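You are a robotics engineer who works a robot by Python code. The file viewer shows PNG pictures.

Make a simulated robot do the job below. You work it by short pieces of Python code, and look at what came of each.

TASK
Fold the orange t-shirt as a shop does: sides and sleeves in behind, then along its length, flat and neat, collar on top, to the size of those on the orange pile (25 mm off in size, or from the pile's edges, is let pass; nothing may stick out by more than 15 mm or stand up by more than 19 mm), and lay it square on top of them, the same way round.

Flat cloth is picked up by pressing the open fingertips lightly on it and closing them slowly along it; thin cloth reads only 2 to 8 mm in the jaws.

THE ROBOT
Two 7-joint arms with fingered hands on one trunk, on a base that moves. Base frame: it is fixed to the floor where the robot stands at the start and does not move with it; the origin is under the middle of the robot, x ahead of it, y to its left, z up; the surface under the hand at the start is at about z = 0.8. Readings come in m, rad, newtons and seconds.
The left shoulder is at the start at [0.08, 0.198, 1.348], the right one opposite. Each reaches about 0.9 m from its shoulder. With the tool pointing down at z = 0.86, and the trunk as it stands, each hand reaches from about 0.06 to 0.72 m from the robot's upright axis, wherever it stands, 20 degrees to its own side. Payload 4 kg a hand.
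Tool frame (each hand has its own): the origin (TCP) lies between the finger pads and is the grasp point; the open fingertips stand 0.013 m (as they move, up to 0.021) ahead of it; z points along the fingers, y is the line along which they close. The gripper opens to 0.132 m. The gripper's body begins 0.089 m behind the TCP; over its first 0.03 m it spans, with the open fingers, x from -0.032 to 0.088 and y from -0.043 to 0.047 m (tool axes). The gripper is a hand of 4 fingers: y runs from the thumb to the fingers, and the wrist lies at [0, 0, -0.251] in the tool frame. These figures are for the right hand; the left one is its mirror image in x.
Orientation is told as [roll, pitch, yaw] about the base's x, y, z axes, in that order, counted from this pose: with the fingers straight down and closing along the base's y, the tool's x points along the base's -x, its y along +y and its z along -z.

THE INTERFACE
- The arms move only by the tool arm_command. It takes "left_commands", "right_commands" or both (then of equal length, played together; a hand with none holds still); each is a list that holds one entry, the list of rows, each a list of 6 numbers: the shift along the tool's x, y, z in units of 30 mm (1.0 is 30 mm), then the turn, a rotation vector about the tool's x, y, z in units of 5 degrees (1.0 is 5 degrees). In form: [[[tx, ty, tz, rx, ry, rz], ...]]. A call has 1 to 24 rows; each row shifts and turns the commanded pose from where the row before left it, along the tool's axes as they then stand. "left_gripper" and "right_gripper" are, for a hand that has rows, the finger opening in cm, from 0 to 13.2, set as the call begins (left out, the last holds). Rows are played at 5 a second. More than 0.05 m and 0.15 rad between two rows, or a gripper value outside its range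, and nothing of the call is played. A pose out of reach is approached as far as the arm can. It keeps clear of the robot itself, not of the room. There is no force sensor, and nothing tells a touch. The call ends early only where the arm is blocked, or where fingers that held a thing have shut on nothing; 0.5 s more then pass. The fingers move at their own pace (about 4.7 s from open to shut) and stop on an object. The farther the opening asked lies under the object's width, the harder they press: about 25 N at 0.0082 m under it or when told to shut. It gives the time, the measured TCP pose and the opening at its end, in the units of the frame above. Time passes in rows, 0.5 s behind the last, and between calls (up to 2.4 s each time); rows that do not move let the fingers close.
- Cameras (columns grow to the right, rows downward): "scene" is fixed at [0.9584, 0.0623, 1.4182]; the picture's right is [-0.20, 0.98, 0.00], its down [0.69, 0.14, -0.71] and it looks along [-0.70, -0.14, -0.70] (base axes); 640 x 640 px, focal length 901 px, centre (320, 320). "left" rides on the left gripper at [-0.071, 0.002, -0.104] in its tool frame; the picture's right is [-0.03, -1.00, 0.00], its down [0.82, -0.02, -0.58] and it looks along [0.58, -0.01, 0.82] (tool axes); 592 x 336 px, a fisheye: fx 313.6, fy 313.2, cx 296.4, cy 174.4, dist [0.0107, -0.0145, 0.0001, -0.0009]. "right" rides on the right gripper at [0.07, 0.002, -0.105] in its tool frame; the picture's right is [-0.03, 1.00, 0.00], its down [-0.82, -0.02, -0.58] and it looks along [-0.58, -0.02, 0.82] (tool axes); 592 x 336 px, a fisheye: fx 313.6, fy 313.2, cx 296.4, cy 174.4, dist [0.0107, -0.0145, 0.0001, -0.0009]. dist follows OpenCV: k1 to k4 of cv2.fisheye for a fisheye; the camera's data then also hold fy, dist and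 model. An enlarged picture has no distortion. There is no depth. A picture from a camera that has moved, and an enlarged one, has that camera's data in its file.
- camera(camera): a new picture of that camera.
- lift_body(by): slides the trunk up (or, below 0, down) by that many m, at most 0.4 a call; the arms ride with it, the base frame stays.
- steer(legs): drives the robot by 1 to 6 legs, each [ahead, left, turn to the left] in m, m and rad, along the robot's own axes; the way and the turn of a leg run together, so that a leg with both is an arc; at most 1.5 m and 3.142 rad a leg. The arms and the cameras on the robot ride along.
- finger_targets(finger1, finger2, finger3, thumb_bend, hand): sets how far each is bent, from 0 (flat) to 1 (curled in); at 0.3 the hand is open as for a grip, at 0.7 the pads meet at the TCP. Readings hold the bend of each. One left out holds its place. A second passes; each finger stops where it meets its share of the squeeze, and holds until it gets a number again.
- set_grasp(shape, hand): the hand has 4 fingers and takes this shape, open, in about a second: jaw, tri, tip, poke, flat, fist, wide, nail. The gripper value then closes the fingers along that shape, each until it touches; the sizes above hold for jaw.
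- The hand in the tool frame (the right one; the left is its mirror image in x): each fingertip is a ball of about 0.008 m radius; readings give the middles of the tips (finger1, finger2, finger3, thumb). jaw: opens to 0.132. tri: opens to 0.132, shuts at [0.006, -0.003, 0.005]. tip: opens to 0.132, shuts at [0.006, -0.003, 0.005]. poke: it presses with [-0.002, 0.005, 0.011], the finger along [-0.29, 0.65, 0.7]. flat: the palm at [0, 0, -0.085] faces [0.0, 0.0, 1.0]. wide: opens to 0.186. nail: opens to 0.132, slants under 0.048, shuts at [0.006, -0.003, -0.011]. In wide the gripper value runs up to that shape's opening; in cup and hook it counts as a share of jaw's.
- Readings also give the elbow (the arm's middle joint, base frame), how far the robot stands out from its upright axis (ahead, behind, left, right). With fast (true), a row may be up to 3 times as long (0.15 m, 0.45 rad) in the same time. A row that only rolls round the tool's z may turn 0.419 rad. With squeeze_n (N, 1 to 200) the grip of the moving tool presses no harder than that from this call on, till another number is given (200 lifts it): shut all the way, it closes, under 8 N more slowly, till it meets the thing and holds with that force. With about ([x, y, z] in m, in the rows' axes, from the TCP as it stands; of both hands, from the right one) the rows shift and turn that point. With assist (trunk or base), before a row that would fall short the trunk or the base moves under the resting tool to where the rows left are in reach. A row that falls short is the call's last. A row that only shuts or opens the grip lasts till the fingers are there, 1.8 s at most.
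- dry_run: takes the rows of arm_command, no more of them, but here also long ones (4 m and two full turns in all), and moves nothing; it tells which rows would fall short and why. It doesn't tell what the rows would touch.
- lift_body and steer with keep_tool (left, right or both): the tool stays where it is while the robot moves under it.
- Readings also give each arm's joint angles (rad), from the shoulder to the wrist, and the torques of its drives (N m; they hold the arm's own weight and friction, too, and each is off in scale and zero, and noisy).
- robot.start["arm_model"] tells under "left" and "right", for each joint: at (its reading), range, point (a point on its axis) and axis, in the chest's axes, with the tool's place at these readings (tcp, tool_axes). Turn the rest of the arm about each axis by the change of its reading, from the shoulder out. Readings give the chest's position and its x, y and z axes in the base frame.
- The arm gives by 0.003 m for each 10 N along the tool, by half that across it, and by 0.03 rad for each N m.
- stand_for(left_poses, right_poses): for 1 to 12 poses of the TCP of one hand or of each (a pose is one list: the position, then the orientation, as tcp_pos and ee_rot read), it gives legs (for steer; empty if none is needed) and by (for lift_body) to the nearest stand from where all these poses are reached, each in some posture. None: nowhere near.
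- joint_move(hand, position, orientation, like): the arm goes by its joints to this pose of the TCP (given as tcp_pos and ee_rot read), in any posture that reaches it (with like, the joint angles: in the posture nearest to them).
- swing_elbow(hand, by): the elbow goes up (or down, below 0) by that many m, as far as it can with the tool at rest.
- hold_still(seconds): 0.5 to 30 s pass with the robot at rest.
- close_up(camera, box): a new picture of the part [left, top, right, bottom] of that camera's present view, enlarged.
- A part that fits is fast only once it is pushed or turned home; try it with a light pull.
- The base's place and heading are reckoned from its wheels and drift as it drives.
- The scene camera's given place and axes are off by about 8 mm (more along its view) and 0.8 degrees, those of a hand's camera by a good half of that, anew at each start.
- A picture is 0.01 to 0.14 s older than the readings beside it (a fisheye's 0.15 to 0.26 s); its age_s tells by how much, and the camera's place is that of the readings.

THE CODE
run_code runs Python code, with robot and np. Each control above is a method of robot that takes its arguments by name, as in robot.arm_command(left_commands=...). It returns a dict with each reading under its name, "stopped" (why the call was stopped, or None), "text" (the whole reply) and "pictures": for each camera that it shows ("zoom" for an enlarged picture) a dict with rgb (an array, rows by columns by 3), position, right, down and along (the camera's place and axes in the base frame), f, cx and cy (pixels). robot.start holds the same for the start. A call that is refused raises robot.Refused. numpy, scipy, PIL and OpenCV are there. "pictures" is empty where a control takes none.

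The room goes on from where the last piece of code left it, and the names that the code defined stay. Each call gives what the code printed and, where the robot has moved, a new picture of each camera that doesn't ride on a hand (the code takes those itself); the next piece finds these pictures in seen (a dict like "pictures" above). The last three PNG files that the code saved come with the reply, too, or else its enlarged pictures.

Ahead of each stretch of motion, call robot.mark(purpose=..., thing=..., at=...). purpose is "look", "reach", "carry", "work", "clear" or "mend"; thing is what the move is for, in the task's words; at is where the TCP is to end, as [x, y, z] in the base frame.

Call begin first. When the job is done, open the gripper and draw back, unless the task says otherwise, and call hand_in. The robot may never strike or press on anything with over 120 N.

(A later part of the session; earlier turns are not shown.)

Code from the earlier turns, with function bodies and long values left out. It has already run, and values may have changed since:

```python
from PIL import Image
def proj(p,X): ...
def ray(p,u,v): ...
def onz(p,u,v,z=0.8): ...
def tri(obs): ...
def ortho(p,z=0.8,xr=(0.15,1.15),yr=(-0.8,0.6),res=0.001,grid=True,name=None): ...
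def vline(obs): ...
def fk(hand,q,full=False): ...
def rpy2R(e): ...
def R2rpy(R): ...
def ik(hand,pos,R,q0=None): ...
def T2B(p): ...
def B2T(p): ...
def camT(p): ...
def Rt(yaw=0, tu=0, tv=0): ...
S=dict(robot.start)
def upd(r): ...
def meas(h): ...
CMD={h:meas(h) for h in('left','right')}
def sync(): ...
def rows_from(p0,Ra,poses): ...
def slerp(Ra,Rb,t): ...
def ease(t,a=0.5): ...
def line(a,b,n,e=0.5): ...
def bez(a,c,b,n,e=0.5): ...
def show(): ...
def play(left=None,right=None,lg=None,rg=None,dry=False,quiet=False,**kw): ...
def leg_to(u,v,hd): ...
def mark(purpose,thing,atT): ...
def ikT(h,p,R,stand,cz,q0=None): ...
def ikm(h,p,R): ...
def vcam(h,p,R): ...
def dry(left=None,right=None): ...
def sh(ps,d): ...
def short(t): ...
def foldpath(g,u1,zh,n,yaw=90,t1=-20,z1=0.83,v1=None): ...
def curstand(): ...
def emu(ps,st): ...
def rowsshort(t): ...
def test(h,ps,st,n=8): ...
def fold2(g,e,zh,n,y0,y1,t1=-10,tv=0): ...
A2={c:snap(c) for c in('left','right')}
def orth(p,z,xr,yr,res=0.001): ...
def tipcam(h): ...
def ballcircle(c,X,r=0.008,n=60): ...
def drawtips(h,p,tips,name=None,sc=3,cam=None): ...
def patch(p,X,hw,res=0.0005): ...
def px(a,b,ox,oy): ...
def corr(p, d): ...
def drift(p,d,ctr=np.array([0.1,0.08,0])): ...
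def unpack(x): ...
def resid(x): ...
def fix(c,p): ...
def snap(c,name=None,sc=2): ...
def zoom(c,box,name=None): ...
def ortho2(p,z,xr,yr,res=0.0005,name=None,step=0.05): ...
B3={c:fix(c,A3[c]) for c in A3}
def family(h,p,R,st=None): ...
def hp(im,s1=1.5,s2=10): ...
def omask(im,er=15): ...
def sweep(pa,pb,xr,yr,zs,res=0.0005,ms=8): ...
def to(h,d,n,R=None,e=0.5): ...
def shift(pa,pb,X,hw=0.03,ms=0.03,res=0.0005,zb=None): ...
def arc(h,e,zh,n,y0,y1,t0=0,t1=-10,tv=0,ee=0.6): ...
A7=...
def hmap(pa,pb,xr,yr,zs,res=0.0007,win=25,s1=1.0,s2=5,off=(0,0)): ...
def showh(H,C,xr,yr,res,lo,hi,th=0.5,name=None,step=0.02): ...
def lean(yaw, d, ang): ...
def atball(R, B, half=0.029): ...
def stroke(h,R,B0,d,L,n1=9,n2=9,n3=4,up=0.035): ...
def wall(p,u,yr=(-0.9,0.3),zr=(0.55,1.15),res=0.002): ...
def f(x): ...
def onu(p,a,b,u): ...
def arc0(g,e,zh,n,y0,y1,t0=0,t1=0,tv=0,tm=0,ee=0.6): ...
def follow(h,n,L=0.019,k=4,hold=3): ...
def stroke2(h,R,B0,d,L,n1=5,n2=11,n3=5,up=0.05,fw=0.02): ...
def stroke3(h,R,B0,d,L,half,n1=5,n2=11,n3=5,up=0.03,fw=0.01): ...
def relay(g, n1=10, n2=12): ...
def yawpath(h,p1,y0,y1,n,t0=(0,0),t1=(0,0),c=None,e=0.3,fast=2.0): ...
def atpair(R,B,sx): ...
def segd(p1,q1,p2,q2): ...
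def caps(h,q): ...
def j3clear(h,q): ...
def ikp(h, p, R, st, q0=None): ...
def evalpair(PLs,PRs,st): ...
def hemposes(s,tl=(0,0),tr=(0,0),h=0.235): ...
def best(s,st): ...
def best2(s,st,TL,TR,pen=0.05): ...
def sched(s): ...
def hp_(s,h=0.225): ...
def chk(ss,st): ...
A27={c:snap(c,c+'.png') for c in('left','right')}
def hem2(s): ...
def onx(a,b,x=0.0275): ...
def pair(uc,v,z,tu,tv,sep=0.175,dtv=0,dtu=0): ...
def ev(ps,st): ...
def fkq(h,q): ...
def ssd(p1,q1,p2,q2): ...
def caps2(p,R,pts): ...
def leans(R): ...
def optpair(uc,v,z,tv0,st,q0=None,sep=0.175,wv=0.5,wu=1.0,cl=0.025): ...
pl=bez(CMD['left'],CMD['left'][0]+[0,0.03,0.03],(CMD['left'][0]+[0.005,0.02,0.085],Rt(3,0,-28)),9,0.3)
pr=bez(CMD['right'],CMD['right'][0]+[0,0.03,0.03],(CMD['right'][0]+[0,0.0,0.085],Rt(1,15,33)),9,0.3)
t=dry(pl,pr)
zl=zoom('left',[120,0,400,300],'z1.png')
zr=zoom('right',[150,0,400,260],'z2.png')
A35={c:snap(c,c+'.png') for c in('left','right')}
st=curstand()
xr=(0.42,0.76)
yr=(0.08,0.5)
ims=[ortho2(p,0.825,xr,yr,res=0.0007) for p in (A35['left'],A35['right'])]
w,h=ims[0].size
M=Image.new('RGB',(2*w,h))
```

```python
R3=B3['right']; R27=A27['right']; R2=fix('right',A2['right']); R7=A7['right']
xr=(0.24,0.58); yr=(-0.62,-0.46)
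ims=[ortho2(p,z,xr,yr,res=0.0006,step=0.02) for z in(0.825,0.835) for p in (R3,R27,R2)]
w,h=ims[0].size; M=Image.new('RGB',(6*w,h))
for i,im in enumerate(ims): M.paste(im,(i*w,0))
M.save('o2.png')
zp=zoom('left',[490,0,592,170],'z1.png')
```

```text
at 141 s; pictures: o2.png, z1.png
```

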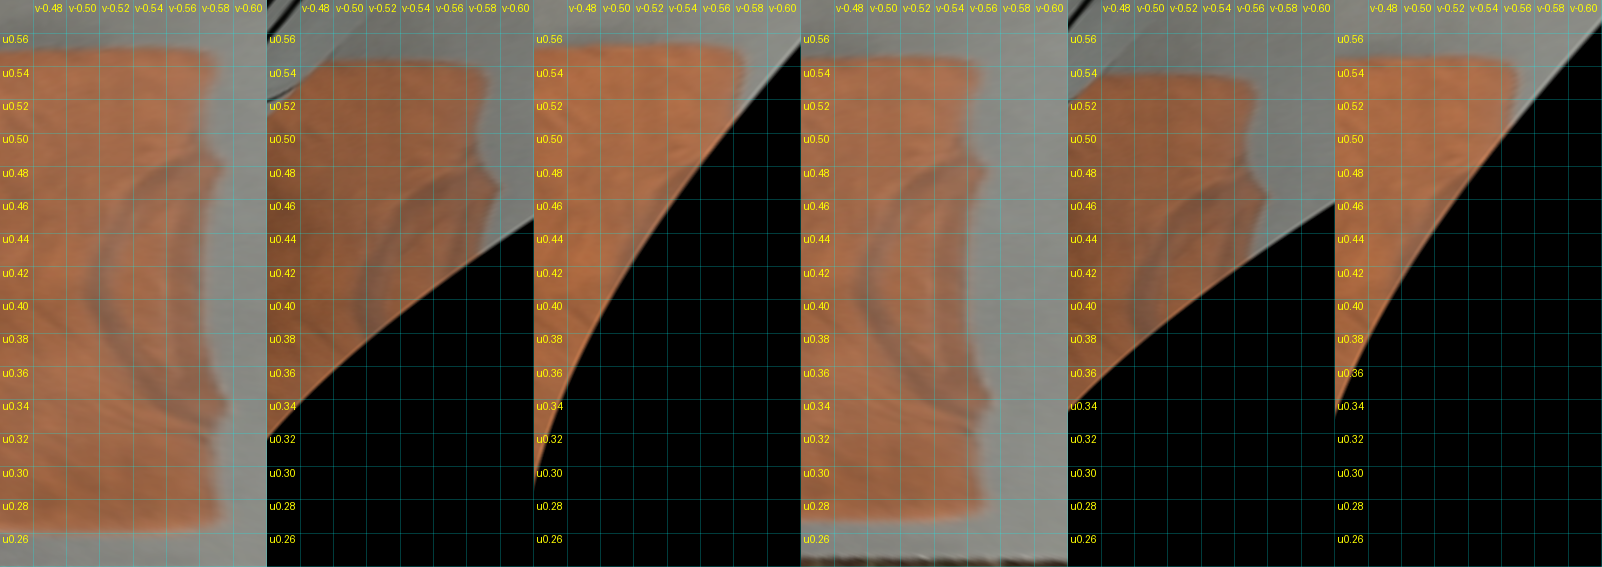

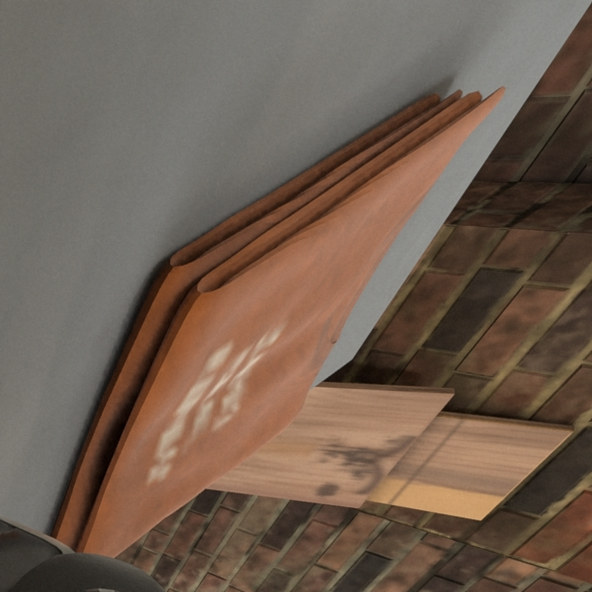

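```python
import inspect
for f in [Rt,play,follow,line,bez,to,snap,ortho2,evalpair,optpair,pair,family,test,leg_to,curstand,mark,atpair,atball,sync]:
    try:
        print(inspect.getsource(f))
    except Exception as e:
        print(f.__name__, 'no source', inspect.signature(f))
show()
print(curstand())
C0={c:snap(c,'c0_'+c) for c in ['scene','left','right']}
```

```text
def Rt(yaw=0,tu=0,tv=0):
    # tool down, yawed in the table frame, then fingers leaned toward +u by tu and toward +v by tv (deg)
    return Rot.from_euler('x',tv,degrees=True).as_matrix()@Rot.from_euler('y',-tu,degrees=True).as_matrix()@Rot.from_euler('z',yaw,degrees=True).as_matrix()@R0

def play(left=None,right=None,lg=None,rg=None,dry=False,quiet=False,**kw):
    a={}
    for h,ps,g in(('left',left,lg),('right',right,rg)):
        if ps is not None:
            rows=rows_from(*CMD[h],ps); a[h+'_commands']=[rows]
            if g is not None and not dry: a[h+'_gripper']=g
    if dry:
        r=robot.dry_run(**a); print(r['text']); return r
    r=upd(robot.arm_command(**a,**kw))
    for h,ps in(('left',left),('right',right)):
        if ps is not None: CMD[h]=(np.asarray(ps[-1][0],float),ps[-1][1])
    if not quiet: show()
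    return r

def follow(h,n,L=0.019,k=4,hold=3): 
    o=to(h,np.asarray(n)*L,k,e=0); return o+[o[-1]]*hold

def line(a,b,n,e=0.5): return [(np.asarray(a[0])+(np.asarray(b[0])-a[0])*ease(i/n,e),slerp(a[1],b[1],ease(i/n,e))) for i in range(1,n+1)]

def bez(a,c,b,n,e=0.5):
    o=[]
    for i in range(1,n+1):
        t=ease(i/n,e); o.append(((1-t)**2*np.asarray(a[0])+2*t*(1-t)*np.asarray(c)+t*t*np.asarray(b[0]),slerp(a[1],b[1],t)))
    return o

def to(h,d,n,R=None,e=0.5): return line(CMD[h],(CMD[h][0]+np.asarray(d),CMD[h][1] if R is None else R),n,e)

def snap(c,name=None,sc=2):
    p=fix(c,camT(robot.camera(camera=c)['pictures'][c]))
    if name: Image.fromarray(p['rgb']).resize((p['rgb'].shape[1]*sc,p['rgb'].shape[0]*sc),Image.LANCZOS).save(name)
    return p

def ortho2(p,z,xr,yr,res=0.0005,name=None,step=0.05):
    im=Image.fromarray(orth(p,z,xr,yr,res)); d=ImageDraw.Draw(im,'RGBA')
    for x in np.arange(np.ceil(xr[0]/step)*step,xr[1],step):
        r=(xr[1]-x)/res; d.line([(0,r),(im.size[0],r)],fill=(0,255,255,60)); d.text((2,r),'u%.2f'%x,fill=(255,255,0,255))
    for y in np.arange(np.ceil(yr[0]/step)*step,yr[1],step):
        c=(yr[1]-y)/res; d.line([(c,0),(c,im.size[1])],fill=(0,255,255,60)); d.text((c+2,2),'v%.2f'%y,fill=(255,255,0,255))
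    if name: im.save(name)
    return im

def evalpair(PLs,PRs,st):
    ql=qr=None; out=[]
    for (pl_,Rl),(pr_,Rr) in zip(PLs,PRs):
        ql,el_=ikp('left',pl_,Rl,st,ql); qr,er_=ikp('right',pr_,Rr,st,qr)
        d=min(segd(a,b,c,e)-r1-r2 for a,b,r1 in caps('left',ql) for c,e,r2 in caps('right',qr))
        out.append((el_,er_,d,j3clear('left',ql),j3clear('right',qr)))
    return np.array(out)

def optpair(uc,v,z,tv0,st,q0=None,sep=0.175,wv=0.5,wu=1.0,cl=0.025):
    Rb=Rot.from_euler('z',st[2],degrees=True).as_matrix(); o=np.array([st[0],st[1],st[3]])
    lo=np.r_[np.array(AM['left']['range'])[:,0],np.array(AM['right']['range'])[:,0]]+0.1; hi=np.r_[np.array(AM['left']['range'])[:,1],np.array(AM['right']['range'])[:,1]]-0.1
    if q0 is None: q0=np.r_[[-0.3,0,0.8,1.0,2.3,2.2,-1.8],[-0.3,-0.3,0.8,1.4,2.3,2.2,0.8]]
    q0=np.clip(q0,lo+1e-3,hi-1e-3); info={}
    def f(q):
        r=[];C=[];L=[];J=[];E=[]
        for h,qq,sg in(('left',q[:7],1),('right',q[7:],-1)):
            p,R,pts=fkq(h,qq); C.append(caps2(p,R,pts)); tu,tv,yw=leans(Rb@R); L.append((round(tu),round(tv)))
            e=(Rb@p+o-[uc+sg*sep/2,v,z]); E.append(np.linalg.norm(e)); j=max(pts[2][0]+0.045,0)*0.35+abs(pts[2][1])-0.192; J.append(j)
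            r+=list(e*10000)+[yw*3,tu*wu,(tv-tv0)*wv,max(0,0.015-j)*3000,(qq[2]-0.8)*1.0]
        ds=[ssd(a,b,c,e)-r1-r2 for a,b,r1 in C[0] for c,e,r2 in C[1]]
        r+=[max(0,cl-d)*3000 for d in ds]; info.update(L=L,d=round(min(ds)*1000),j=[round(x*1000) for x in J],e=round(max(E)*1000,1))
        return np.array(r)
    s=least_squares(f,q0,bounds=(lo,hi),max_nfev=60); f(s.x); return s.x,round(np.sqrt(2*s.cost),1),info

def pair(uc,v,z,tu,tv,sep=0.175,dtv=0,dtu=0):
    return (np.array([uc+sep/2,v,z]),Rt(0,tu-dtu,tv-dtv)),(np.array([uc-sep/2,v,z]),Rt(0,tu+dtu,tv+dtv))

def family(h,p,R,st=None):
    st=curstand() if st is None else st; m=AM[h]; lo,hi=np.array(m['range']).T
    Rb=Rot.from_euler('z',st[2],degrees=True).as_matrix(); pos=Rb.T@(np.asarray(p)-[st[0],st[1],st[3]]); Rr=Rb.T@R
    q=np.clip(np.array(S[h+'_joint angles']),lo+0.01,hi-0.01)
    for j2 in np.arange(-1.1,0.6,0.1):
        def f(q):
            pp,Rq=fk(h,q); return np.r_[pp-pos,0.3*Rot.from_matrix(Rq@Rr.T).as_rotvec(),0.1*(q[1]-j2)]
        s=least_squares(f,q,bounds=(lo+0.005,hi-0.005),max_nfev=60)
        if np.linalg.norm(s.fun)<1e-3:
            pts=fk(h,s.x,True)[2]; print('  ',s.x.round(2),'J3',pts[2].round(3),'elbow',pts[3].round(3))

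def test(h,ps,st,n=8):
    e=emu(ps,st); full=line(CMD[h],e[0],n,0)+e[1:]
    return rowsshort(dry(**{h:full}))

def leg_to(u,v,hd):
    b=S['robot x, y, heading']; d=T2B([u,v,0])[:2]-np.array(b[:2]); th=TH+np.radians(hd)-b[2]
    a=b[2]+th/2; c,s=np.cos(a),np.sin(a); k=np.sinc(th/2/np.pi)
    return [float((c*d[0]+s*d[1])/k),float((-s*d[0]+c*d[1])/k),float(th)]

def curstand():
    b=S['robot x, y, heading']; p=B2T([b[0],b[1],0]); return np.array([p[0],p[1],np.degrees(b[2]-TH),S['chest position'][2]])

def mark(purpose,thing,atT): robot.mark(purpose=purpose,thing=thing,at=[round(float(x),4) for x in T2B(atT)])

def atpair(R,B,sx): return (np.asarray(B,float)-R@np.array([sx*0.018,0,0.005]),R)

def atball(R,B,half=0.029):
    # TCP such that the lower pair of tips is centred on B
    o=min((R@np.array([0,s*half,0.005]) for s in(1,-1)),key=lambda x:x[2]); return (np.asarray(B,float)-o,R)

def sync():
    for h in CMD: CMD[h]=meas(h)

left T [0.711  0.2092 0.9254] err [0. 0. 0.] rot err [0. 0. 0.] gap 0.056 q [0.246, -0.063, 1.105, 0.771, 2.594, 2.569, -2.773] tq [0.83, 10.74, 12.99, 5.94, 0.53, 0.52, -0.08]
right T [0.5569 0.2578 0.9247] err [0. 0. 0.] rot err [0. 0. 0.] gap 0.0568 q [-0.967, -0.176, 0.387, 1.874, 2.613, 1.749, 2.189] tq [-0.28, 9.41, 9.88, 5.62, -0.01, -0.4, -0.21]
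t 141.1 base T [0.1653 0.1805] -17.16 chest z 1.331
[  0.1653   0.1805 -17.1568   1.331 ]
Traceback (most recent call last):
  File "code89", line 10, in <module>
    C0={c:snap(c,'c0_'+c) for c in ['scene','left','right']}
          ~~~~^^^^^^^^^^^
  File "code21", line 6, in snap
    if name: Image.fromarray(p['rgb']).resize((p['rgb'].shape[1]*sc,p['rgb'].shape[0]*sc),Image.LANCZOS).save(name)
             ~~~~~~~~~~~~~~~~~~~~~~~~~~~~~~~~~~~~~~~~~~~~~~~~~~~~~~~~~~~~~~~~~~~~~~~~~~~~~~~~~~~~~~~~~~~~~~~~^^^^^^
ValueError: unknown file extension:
at 141 s; pictures: none, as the robot has not moved
```

```python
C0={c:snap(c,'c0_'+c+'.png') for c in ['scene','left','right']}
print(S.keys())
```

```text
dict_keys(['stopped', 'text', 'time', 'left_tcp_pos', 'left_ee_rot', 'left_finger_gap', 'left_shape', 'left_bend', 'left_fingertips', 'left_joint angles', 'left_joint torques', 'left_elbow', 'right_tcp_pos', 'right_ee_rot', 'right_finger_gap', 'right_shape', 'right_bend', 'right_fingertips', 'right_joint angles', 'right_joint torques', 'right_elbow', 'trunk travel left (down, up)', 'robot x, y, heading', 'stands out', 'chest position', 'chest axes', 'pictures', 'arm_model', "left joints allow a turn about the tool's z of", "right joints allow a turn about the tool's z of", 'stopped in row 9 (right hand)', 'taken', 'stopped in row 13 (right hand)'])
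at 141 s; pictures: c0_scene.png, c0_left.png, c0_right.png
```

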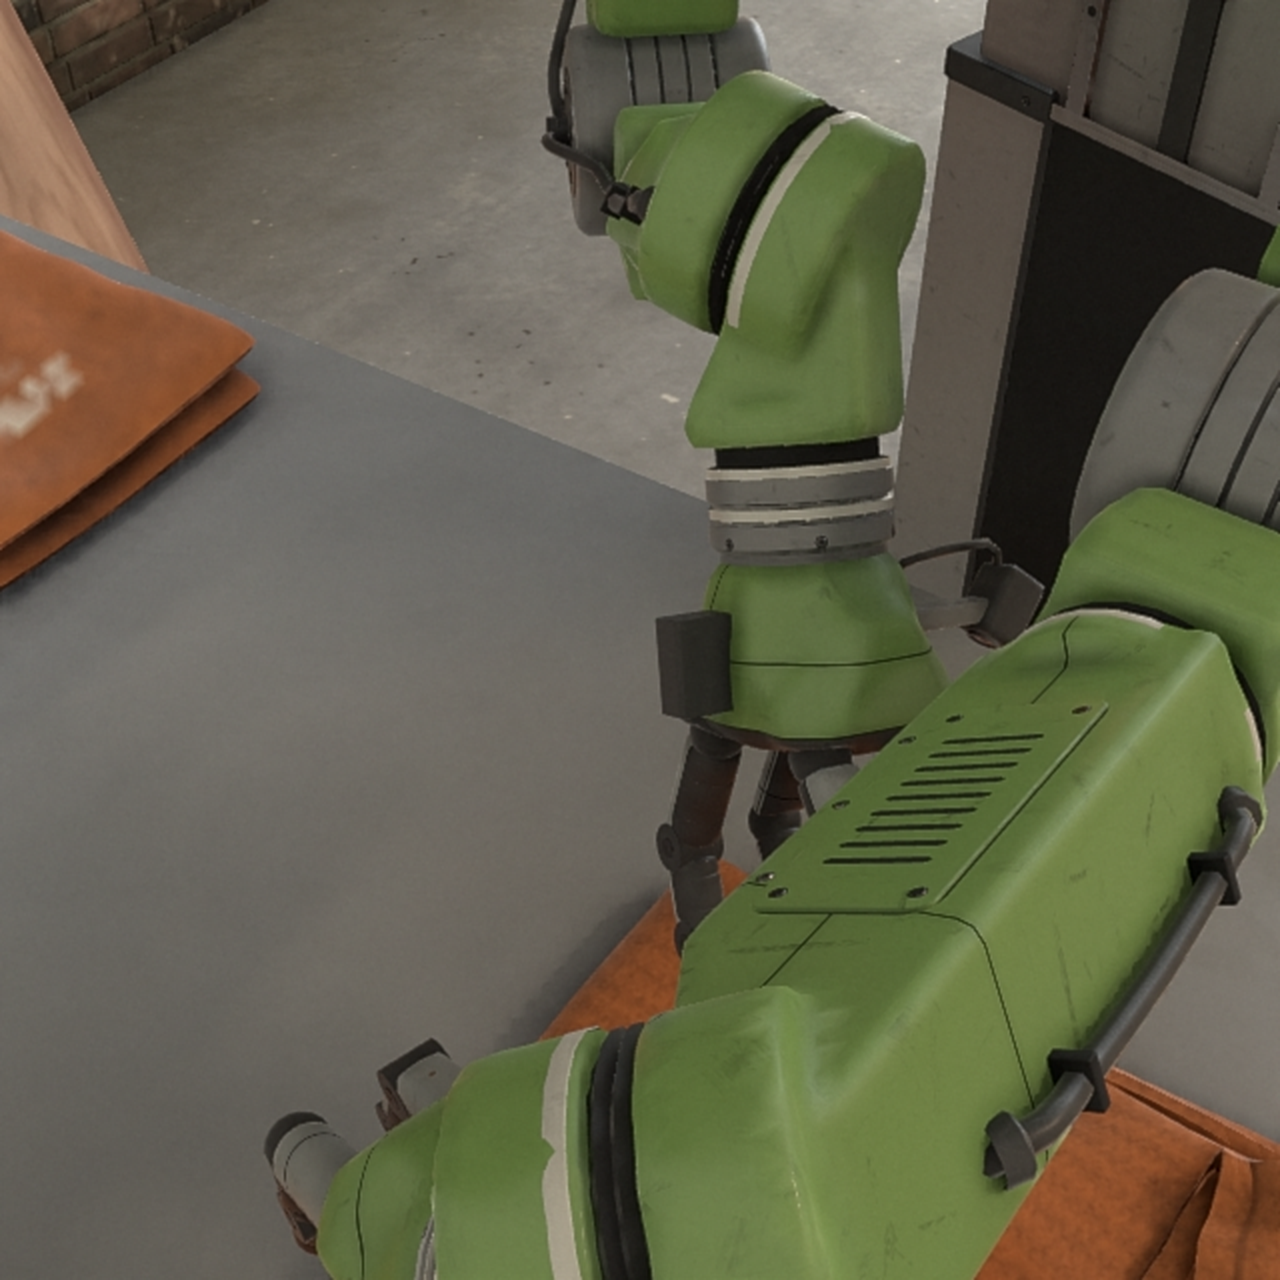

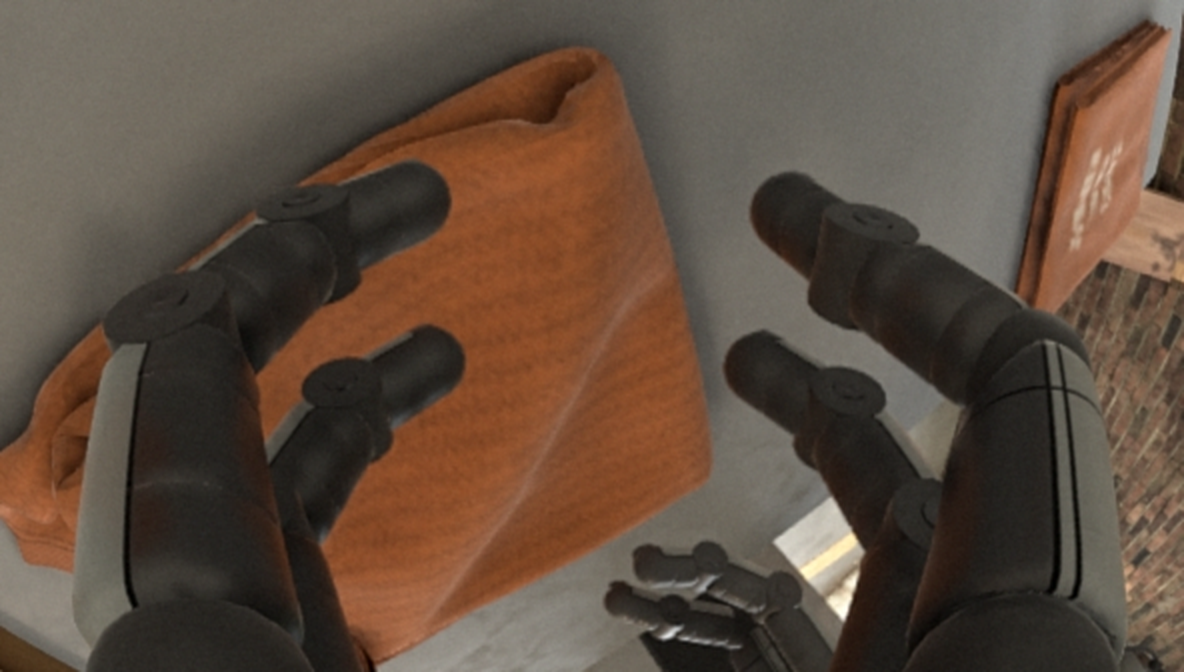

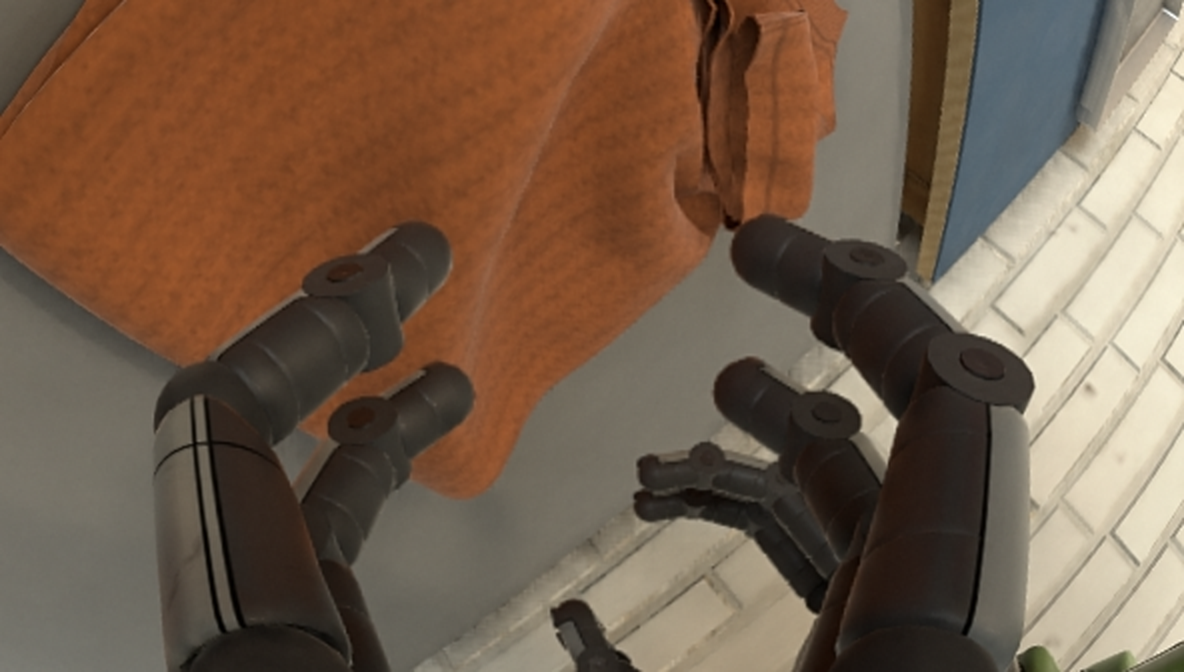

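```python
ortho2(C0['left'],0.82,(0.40,0.78),(0.08,0.54),res=0.0005,name='o1.png')
ortho2(C0['right'],0.82,(0.40,0.78),(0.08,0.54),res=0.0005,name='o2.png')
z=zoom('left',[200,0,380,120],'z1.png')
```

```text
at 141 s; pictures: o1.png, o2.png, z1.png
```

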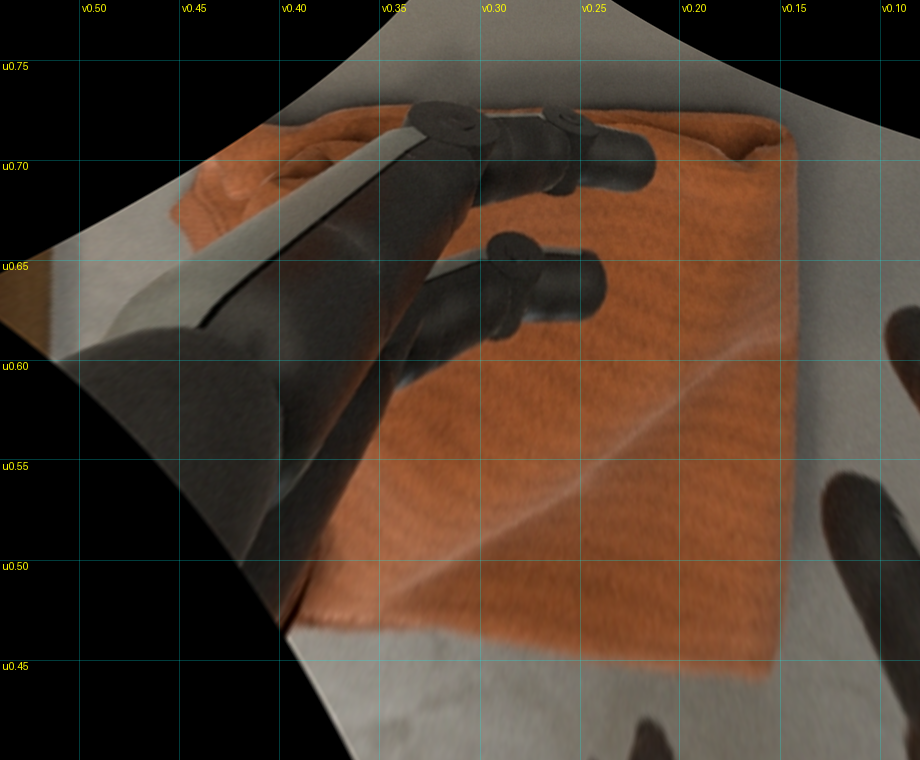

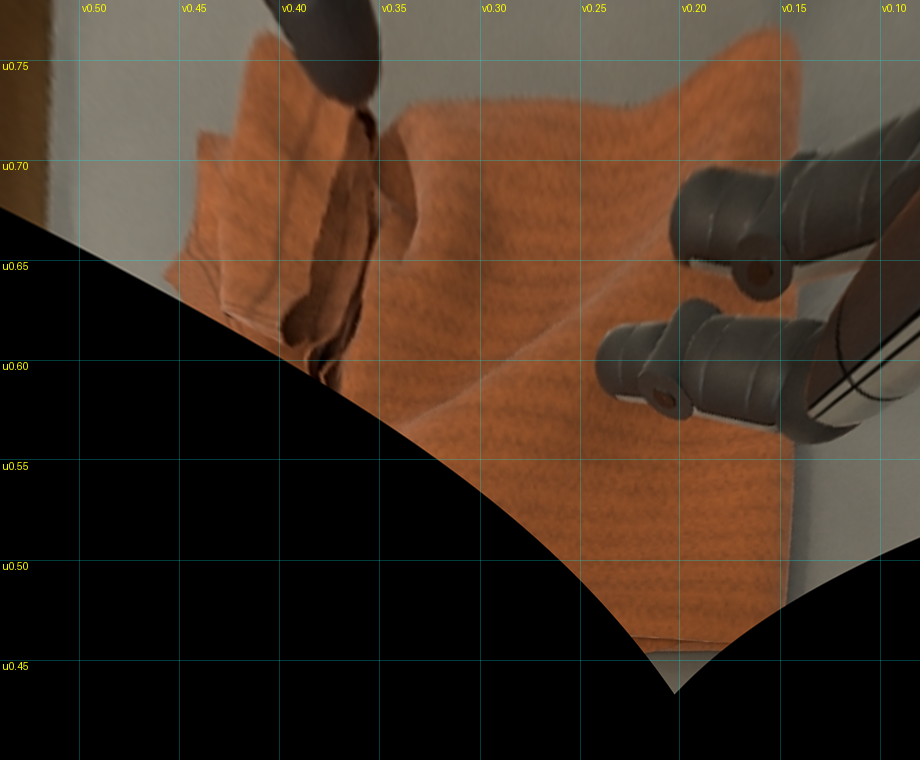

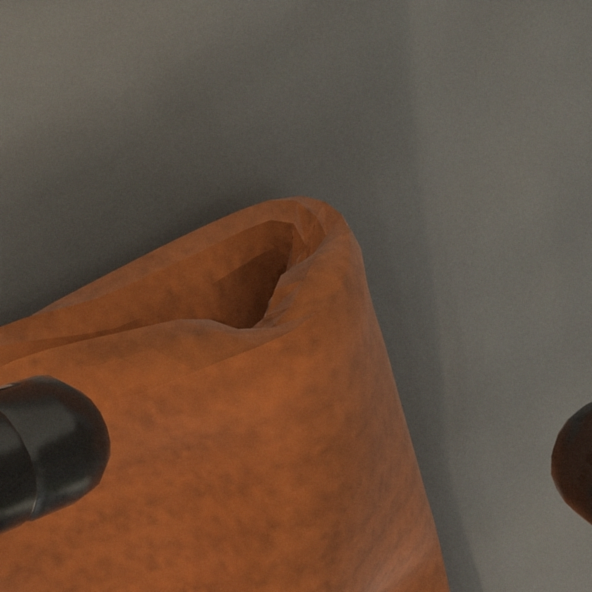

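```python
RL=Rt(0,-2,12); RR=Rt(0,1,21)
GL=atball(RL,[0.674,0.126,0.8098],0.030); GR=atball(RR,[0.502,0.129,0.8098],0.030)
print(GL[0],GR[0])
def down(h,G,n=12,k=4,up=0.045):
    top=(G[0]+[0,0,up],G[1])
    a=bez(CMD[h],np.r_[G[0][:2],0.915],top,n-k,0.0)
    # ease in at the start, ease out at the end
    return a+[(G[0]+[0,0,up*x],G[1]) for x in (0.62,0.3,0.09,0.0)]
PL=down('left',GL); PR=down('right',GR)
print((evalpair(PL,PR,curstand())*1000).round(0))
r=dry(PL,PR)
for p,q in zip(PL,PR): print(p[0].round(3),q[0].round(3))
```

```text
[0.6742 0.1543 0.8209] [0.5019 0.1552 0.8252]
[[ 0.  0. 41. 51. 88.]
 [ 0.  0. 48. 49. 86.]
 [ 0.  0. 53. 48. 82.]
 [ 0.  0. 53. 48. 78.]
 [ 0.  0. 50. 48. 74.]
 [ 0.  0. 42. 49. 71.]
 [ 0.  0. 30. 49. 69.]
 [ 0.  0. 13. 49. 67.]
 [ 0.  0. 16. 49. 67.]
 [ 0.  0. 18. 49. 68.]
 [ 0.  0. 20. 49. 68.]
 [ 0.  0. 20. 49. 68.]]
[0.702 0.196 0.922] [0.544 0.234 0.922]
[0.695 0.185 0.918] [0.533 0.213 0.918]
[0.689 0.176 0.912] [0.523 0.195 0.912]
[0.683 0.168 0.905] [0.516 0.181 0.906]
[0.679 0.162 0.897] [0.51  0.17  0.899]
[0.676 0.158 0.888] [0.505 0.162 0.89 ]
[0.675 0.155 0.878] [0.503 0.157 0.881]
[0.674 0.154 0.866] [0.502 0.155 0.87 ]
[0.674 0.154 0.849] [0.502 0.155 0.853]
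[0.674 0.154 0.834] [0.502 0.155 0.839]
[0.674 0.154 0.825] [0.502 0.155 0.829]
[0.674 0.154 0.821] [0.502 0.155 0.825]
at 141 s; pictures: scene
```

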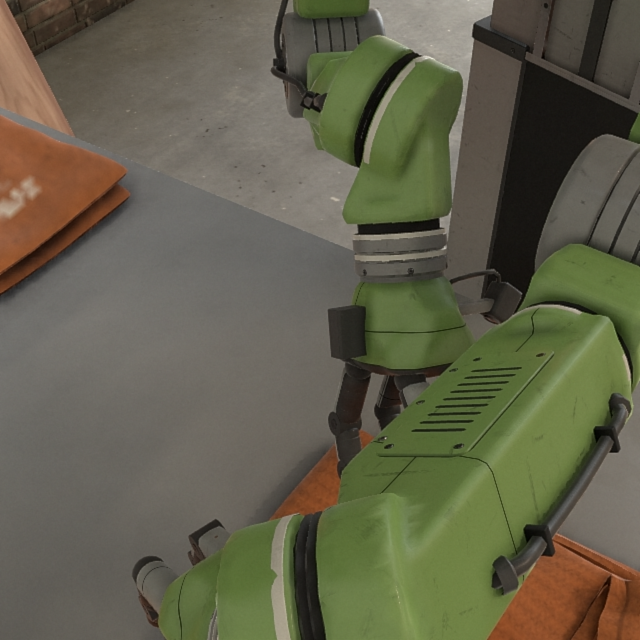

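```python
print(r if isinstance(r,str) else r['text'])
PL=[(p,slerp(CMD['left'][1],RL,min(1,ease((i+1)/11,0.3) if i<11 else 1))) for i,(p,_) in enumerate(PL)]
print((evalpair(PL,PR,curstand())*1000).round(0))
print(dry(PL,PR))
```

```text
every row is in reach
[[ 0.  0. 43. 51. 88.]
 [ 0.  0. 54. 49. 86.]
 [ 0.  0. 61. 47. 82.]
 [ 0.  0. 64. 47. 78.]
 [ 0.  0. 64. 47. 74.]
 [ 0.  0. 60. 47. 71.]
 [ 0.  0. 50. 48. 69.]
 [ 0.  0. 37. 48. 67.]
 [ 0.  0. 31. 49. 67.]
 [ 0.  0. 25. 49. 68.]
 [ 0.  0. 20. 49. 68.]
 [ 0.  0. 20. 49. 68.]]
every row is in reach
at 141 s; pictures: scene
```

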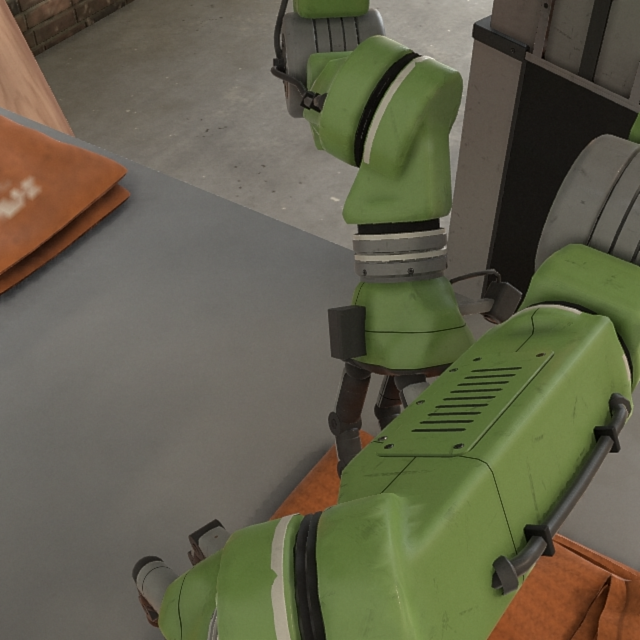

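```python
mark('reach','fold edge of the orange t-shirt',GL[0])
r=play(PL,PR,4.4,4.4); print(r['stopped'])
C1={c:snap(c,'c1_'+c+'.png') for c in ['left','right']}
for h in CMD: print(h,[B2T(t).round(4) for t in S[h+'_fingertips']] if not isinstance(S[h+'_fingertips'],dict) else {k:B2T(t).round(4) for k,t in S[h+'_fingertips'].items()})
```

```text
left T [0.6738 0.1533 0.8221] err [-0.3627 -1.0108  1.1749] rot err [ 0.08 -0.06  0.19] gap 0.0432 q [-0.265, -0.031, 0.843, 0.86, 2.152, 2.278, -1.857] tq [0.06, 9.59, 11.81, 5.76, 0.0, 0.09, 0.04]
right T [0.5013 0.1546 0.8256] err [-0.5679 -0.5919  0.3818] rot err [ 0.2   0.02 -0.12] gap 0.0432 q [-0.616, -0.244, 0.412, 1.691, 2.763, 2.115, 1.243] tq [0.16, 7.16, 9.52, 5.49, 0.31, 0.17, -0.26]
t 143.8 base T [0.1653 0.1804] -17.16 chest z 1.3311
None
left [array([-0.0266,  0.0218,  0.005 ]), array([0.0066, 0.0341, 0.0048]), array([ 0.0281, -0.0216,  0.0045]), array([-0.0073, -0.0333,  0.0057])]
right [array([0.0066, 0.0346, 0.0042]), array([-0.0266,  0.0214,  0.0055]), array([-0.0066, -0.034 ,  0.0056]), array([ 0.0271, -0.0224,  0.0039])]
at 144 s; pictures: scene, c1_left.png, c1_right.png
```

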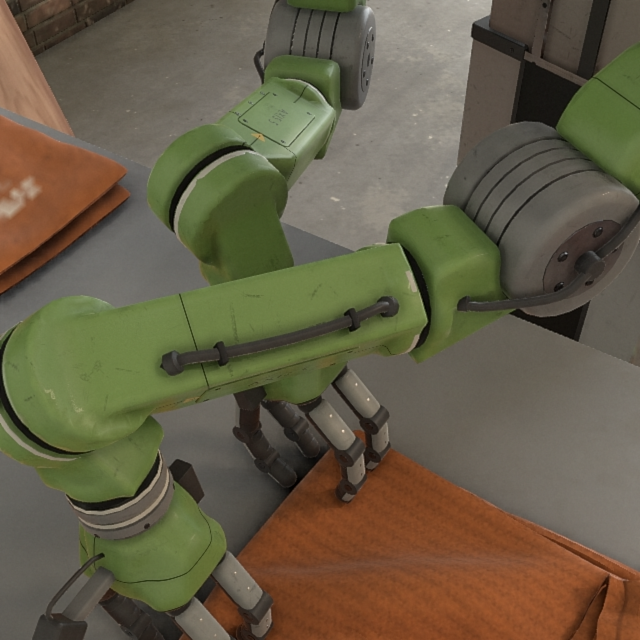

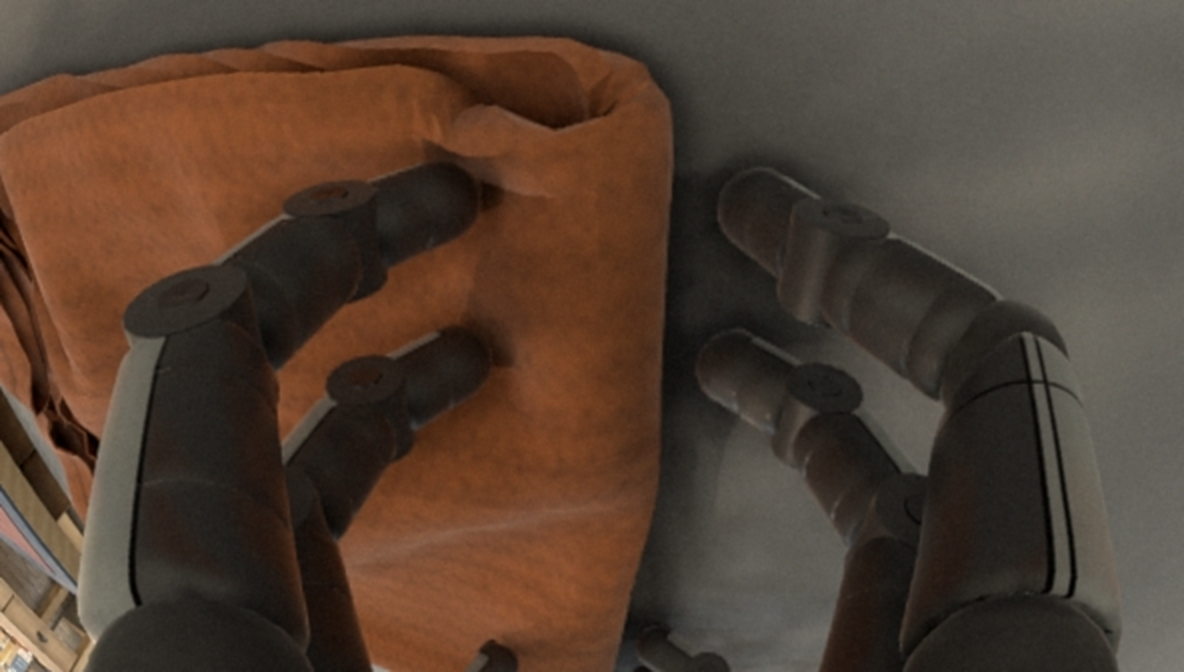

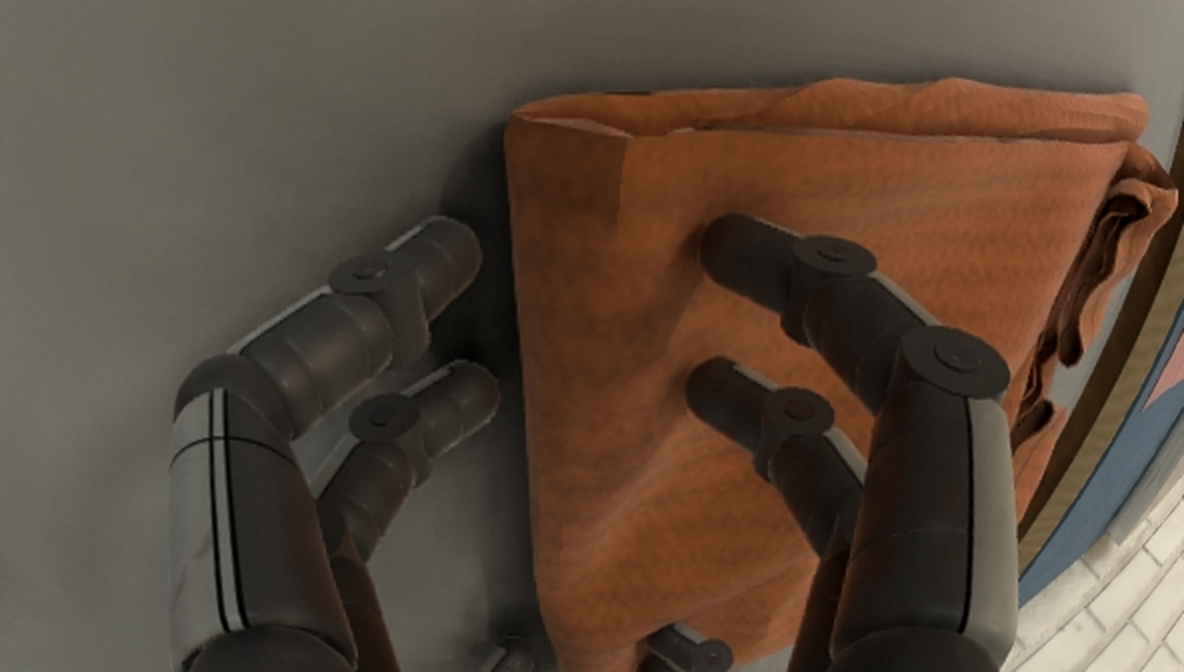

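```python
mark('reach','fold edge of the orange t-shirt',GL[0]+[0,0.014,-0.001])
a=to('left',[0,0.014,-0.001],4,e=0); b=to('right',[0,0.013,-0.005],4,e=0)
r=play(a+[a[-1]]*3,b+[b[-1]]*3,0,0,squeeze_n=16); print(r['stopped'])
C2={c:snap(c,'c2_'+c+'.png') for c in ['left','right']}
for h in CMD: print(h,np.round(S[h+'_fingertips'],4))
```

```text
left T [0.6735 0.1679 0.8225] err [-0.7169 -0.4367  2.5749] rot err [-0.03 -0.07  0.08] gap 0.0004 q [-0.237, -0.07, 0.866, 0.881, 2.147, 2.279, -1.887] tq [0.27, 8.59, 10.26, 4.3, -0.28, -0.07, -0.03]
right T [0.5013 0.1677 0.8218] err [-0.5918 -0.4946  1.5818] rot err [ 0.31 -0.04 -0.12] gap 0.0 q [-0.651, -0.225, 0.396, 1.676, 2.779, 2.077, 1.293] tq [0.26, 6.66, 8.51, 5.12, 0.27, 0.23, -0.28]
t 145.7 base T [0.1653 0.1804] -17.16 chest z 1.3311
None
left [[-0.0175  0.0164  0.0069]
 [ 0.0175  0.0151  0.0057]
 [ 0.0186 -0.0114  0.0073]
 [-0.0173 -0.0083  0.0062]]
right [[ 0.0181  0.0146  0.0081]
 [-0.018   0.0109  0.0077]
 [-0.018  -0.013   0.0069]
 [ 0.0185 -0.0098  0.0073]]
at 146 s; pictures: scene, c2_left.png, c2_right.png
```

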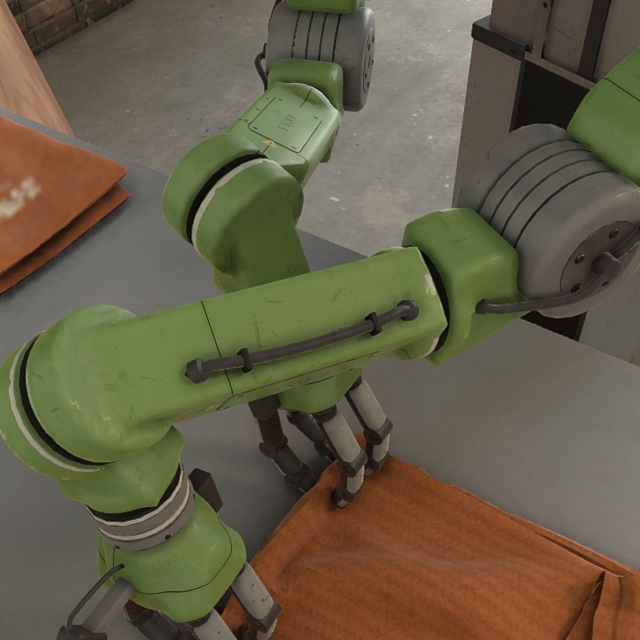

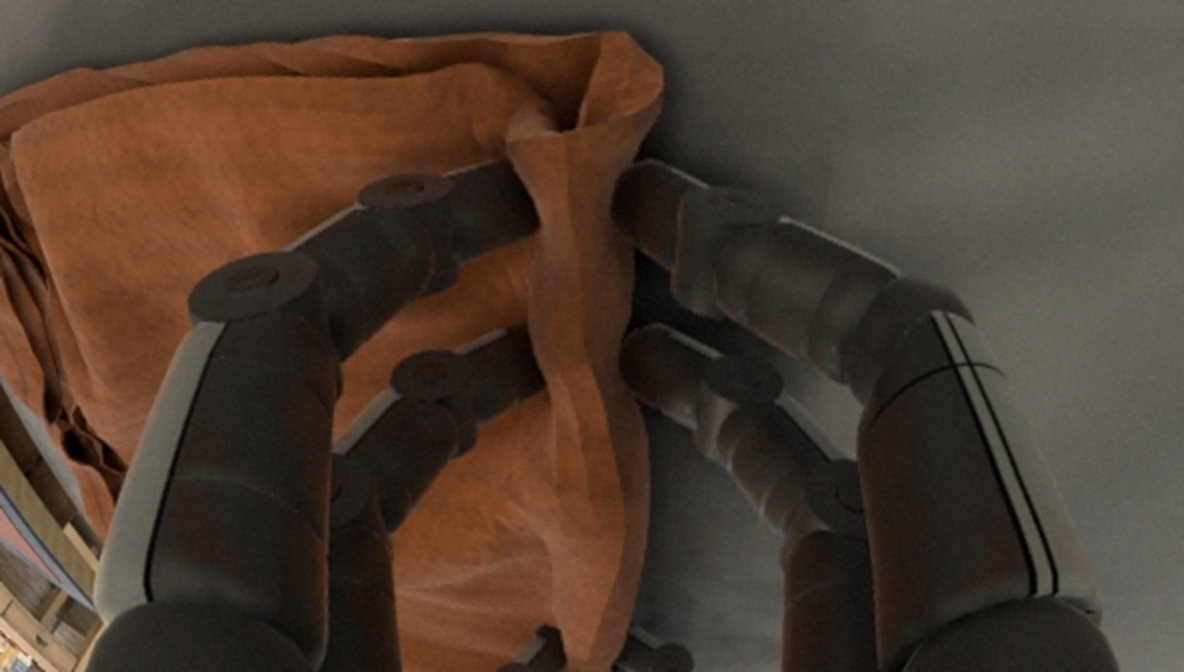

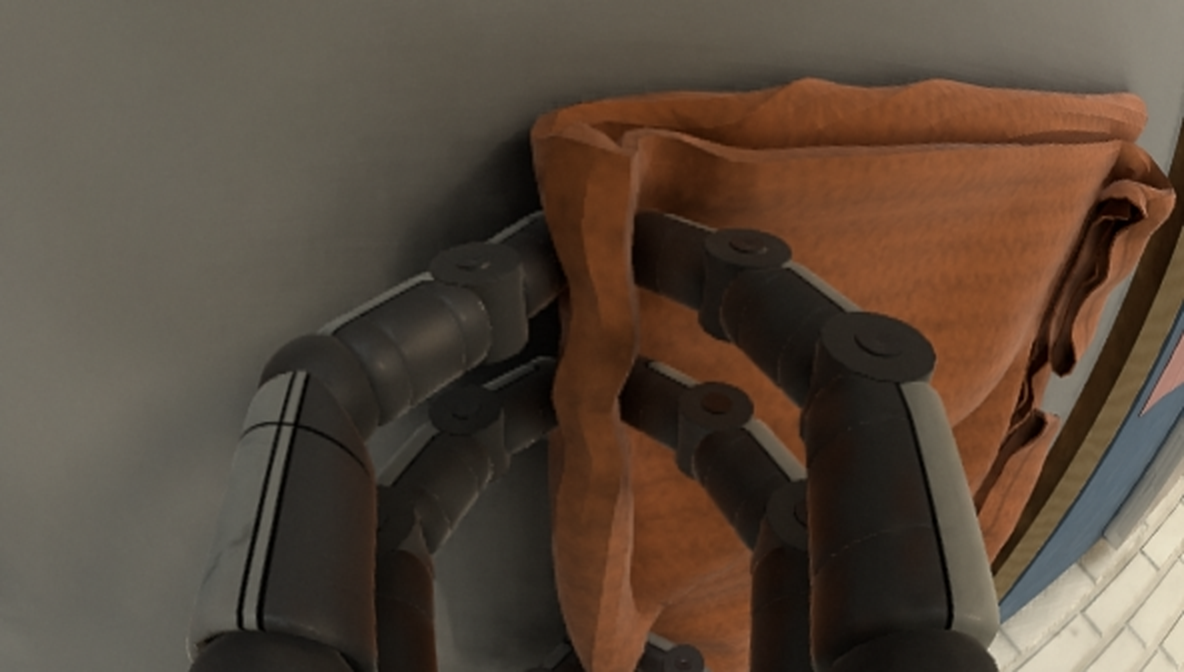

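```python
print(S['trunk travel left (down, up)'])
st=curstand(); st1=st.copy(); st1[3]=1.42
q=np.r_[S['left_joint angles'],S['right_joint angles']]
for uc,v,z,tv0 in[(0.588,0.165,0.91,15),(0.588,0.15,0.98,12),(0.585,0.13,1.04,10),(0.58,0.09,1.10,0),(0.575,0.05,1.14,-5),(0.57,0.0,1.18,-15),(0.55,-0.04,1.19,-20),(0.53,-0.08,1.19,-25)]:
    q,c,i=optpair(uc,v,z,tv0,st1,q,sep=0.172); print(uc,v,z,c,i,q.round(2))
print()
Q=np.array([0.125,-0.05,-44,1.42])
for uc,v,z,tv0 in[(0.406,-0.40,1.19,-25),(0.406,-0.5,1.19,-30),(0.406,-0.61,1.19,-35),(0.406,-0.61,1.15,-35),(0.406,-0.55,1.12,-35),(0.406,-0.42,1.0,-35),(0.406,-0.33,0.91,-35),(0.406,-0.26,0.855,-35)]:
    q,c,i=optpair(uc,v,z,tv0,Q,q,sep=0.172); print(uc,v,z,c,i,q.round(2))
```

```text
[-0.741, 0.099]
0.588 0.165 0.91 3.7 {'L': [(-1, 11), (1, 21)], 'd': 25, 'j': [47, 60], 'e': np.float64(0.0)} [-0.25 -0.16  1.26  0.4   2.33  1.98 -1.68 -0.63 -0.21  0.39  1.66  2.76  2.1   1.25]
0.588 0.15 0.98 4.1 {'L': [(-1, 8), (1, 18)], 'd': 25, 'j': [46, 62], 'e': np.float64(0.0)} [-0.25 -0.21  1.54  0.28  2.32  2.1  -1.75 -0.61 -0.27  0.6   1.72  2.5   2.46  1.06]
0.585 0.13 1.04 4.4 {'L': [(-1, 5), (1, 17)], 'd': 25, 'j': [47, 66], 'e': np.float64(0.0)} [-0.27 -0.19  1.55  0.44  2.18  2.37 -1.91 -0.58 -0.42  0.98  1.6   2.24  2.76  0.8 ]
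0.58 0.09 1.1 6.9 {'L': [(0, -1), (4, 11)], 'd': 32, 'j': [48, 75], 'e': np.float64(0.0)} [-0.3  -0.13  1.53  0.6   2.1   2.6  -2.02 -0.55 -0.77  1.56  1.37  2.12  2.76  0.71]
0.575 0.05 1.14 15.3 {'L': [(0, -5), (14, 9)], 'd': 60, 'j': [49, 67], 'e': np.float64(0.0)} [-0.35  0.    1.47  0.62  2.02  2.76 -2.09 -0.47 -0.9   1.56  1.64  2.06  2.76  0.63]
0.57 0.0 1.18 23.6 {'L': [(0, -15), (23, -5)], 'd': 78, 'j': [49, 79], 'e': np.float64(0.0)} [-0.37  0.1   1.36  0.75  2.17  2.76 -1.99 -0.54 -0.99  1.56  1.85  1.75  2.76  0.48]
0.55 -0.04 1.19 25.3 {'L': [(0, -20), (25, -18)], 'd': 82, 'j': [47, 95], 'e': np.float64(0.1)} [-0.43  0.15  1.2   0.94  2.23  2.76 -1.88 -0.64 -1.05  1.49  1.99  1.46  2.76  0.34]
0.53 -0.08 1.19 24.3 {'L': [(0, -25), (24, -29)], 'd': 87, 'j': [43, 100], 'e': np.float64(0.1)} [-0.49  0.23  0.96  1.16  2.33  2.69 -1.73 -0.67 -1.05  1.36  2.1   1.26  2.76  0.2 ]

0.406 -0.4 1.19 9.5 {'L': [(0, -25), (7, -39)], 'd': 58, 'j': [49, 109], 'e': np.float64(0.0)} [-0.32 -0.11  1.2   1.34  2.16  2.76 -1.55 -0.78 -0.91  1.56  1.67  1.17  2.76 -0.12]
0.406 -0.5 1.19 1.3 {'L': [(0, -30), (0, -32)], 'd': 56, 'j': [47, 50], 'e': np.float64(0.0)} [-0.41  0.22  0.93  1.21  2.47  2.35 -1.17 -0.35 -0.63  1.56  1.42  1.37  2.76 -0.39]
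0.406 -0.61 1.19 0.5 {'L': [(0, -35), (0, -35)], 'd': 57, 'j': [37, 37], 'e': np.float64(0.0)} [-0.47  0.51  0.8   0.81  2.73  1.87 -0.87 -0.1  -0.29  1.31  1.36  1.68  2.48 -0.35]
0.406 -0.61 1.15 0.3 {'L': [(0, -35), (0, -35)], 'd': 57, 'j': [38, 40], 'e': np.float64(0.0)} [-0.47  0.5   0.66  0.92  2.76  1.81 -0.85 -0.1  -0.22  1.02  1.55  1.7   2.45 -0.32]
0.406 -0.55 1.12 0.0 {'L': [(0, -35), (0, -35)], 'd': 55, 'j': [46, 45], 'e': np.float64(0.0)} [-0.43  0.21  0.8   1.11  2.76  1.87 -0.91 -0.24 -0.25  0.81  1.8   1.54  2.57 -0.32]
0.406 -0.42 1.0 2.4 {'L': [(1, -31), (0, -35)], 'd': 37, 'j': [49, 76], 'e': np.float64(0.0)} [-0.33 -0.09  0.47  1.65  2.76  1.88 -1.02 -0.66 -0.5   0.68  1.82  1.63  2.36  0.36]
0.406 -0.33 0.91 6.3 {'L': [(1, -23), (2, -31)], 'd': 25, 'j': [48, 108], 'e': np.float64(0.0)} [-0.24 -0.05 -0.02  1.95  2.76  1.84 -1.12 -0.94 -0.63  0.8   1.52  1.84  2.15  0.91]
0.406 -0.26 0.855 11.1 {'L': [(0, -17), (4, -24)], 'd': 25, 'j': [46, 120], 'e': np.float64(0.0)} [-0.14 -0.09 -0.19  2.01  2.76  1.8  -1.21 -1.11 -0.62  0.8   1.37  2.06  1.99  1.23]
at 146 s; pictures: none, as the robot has not moved
```

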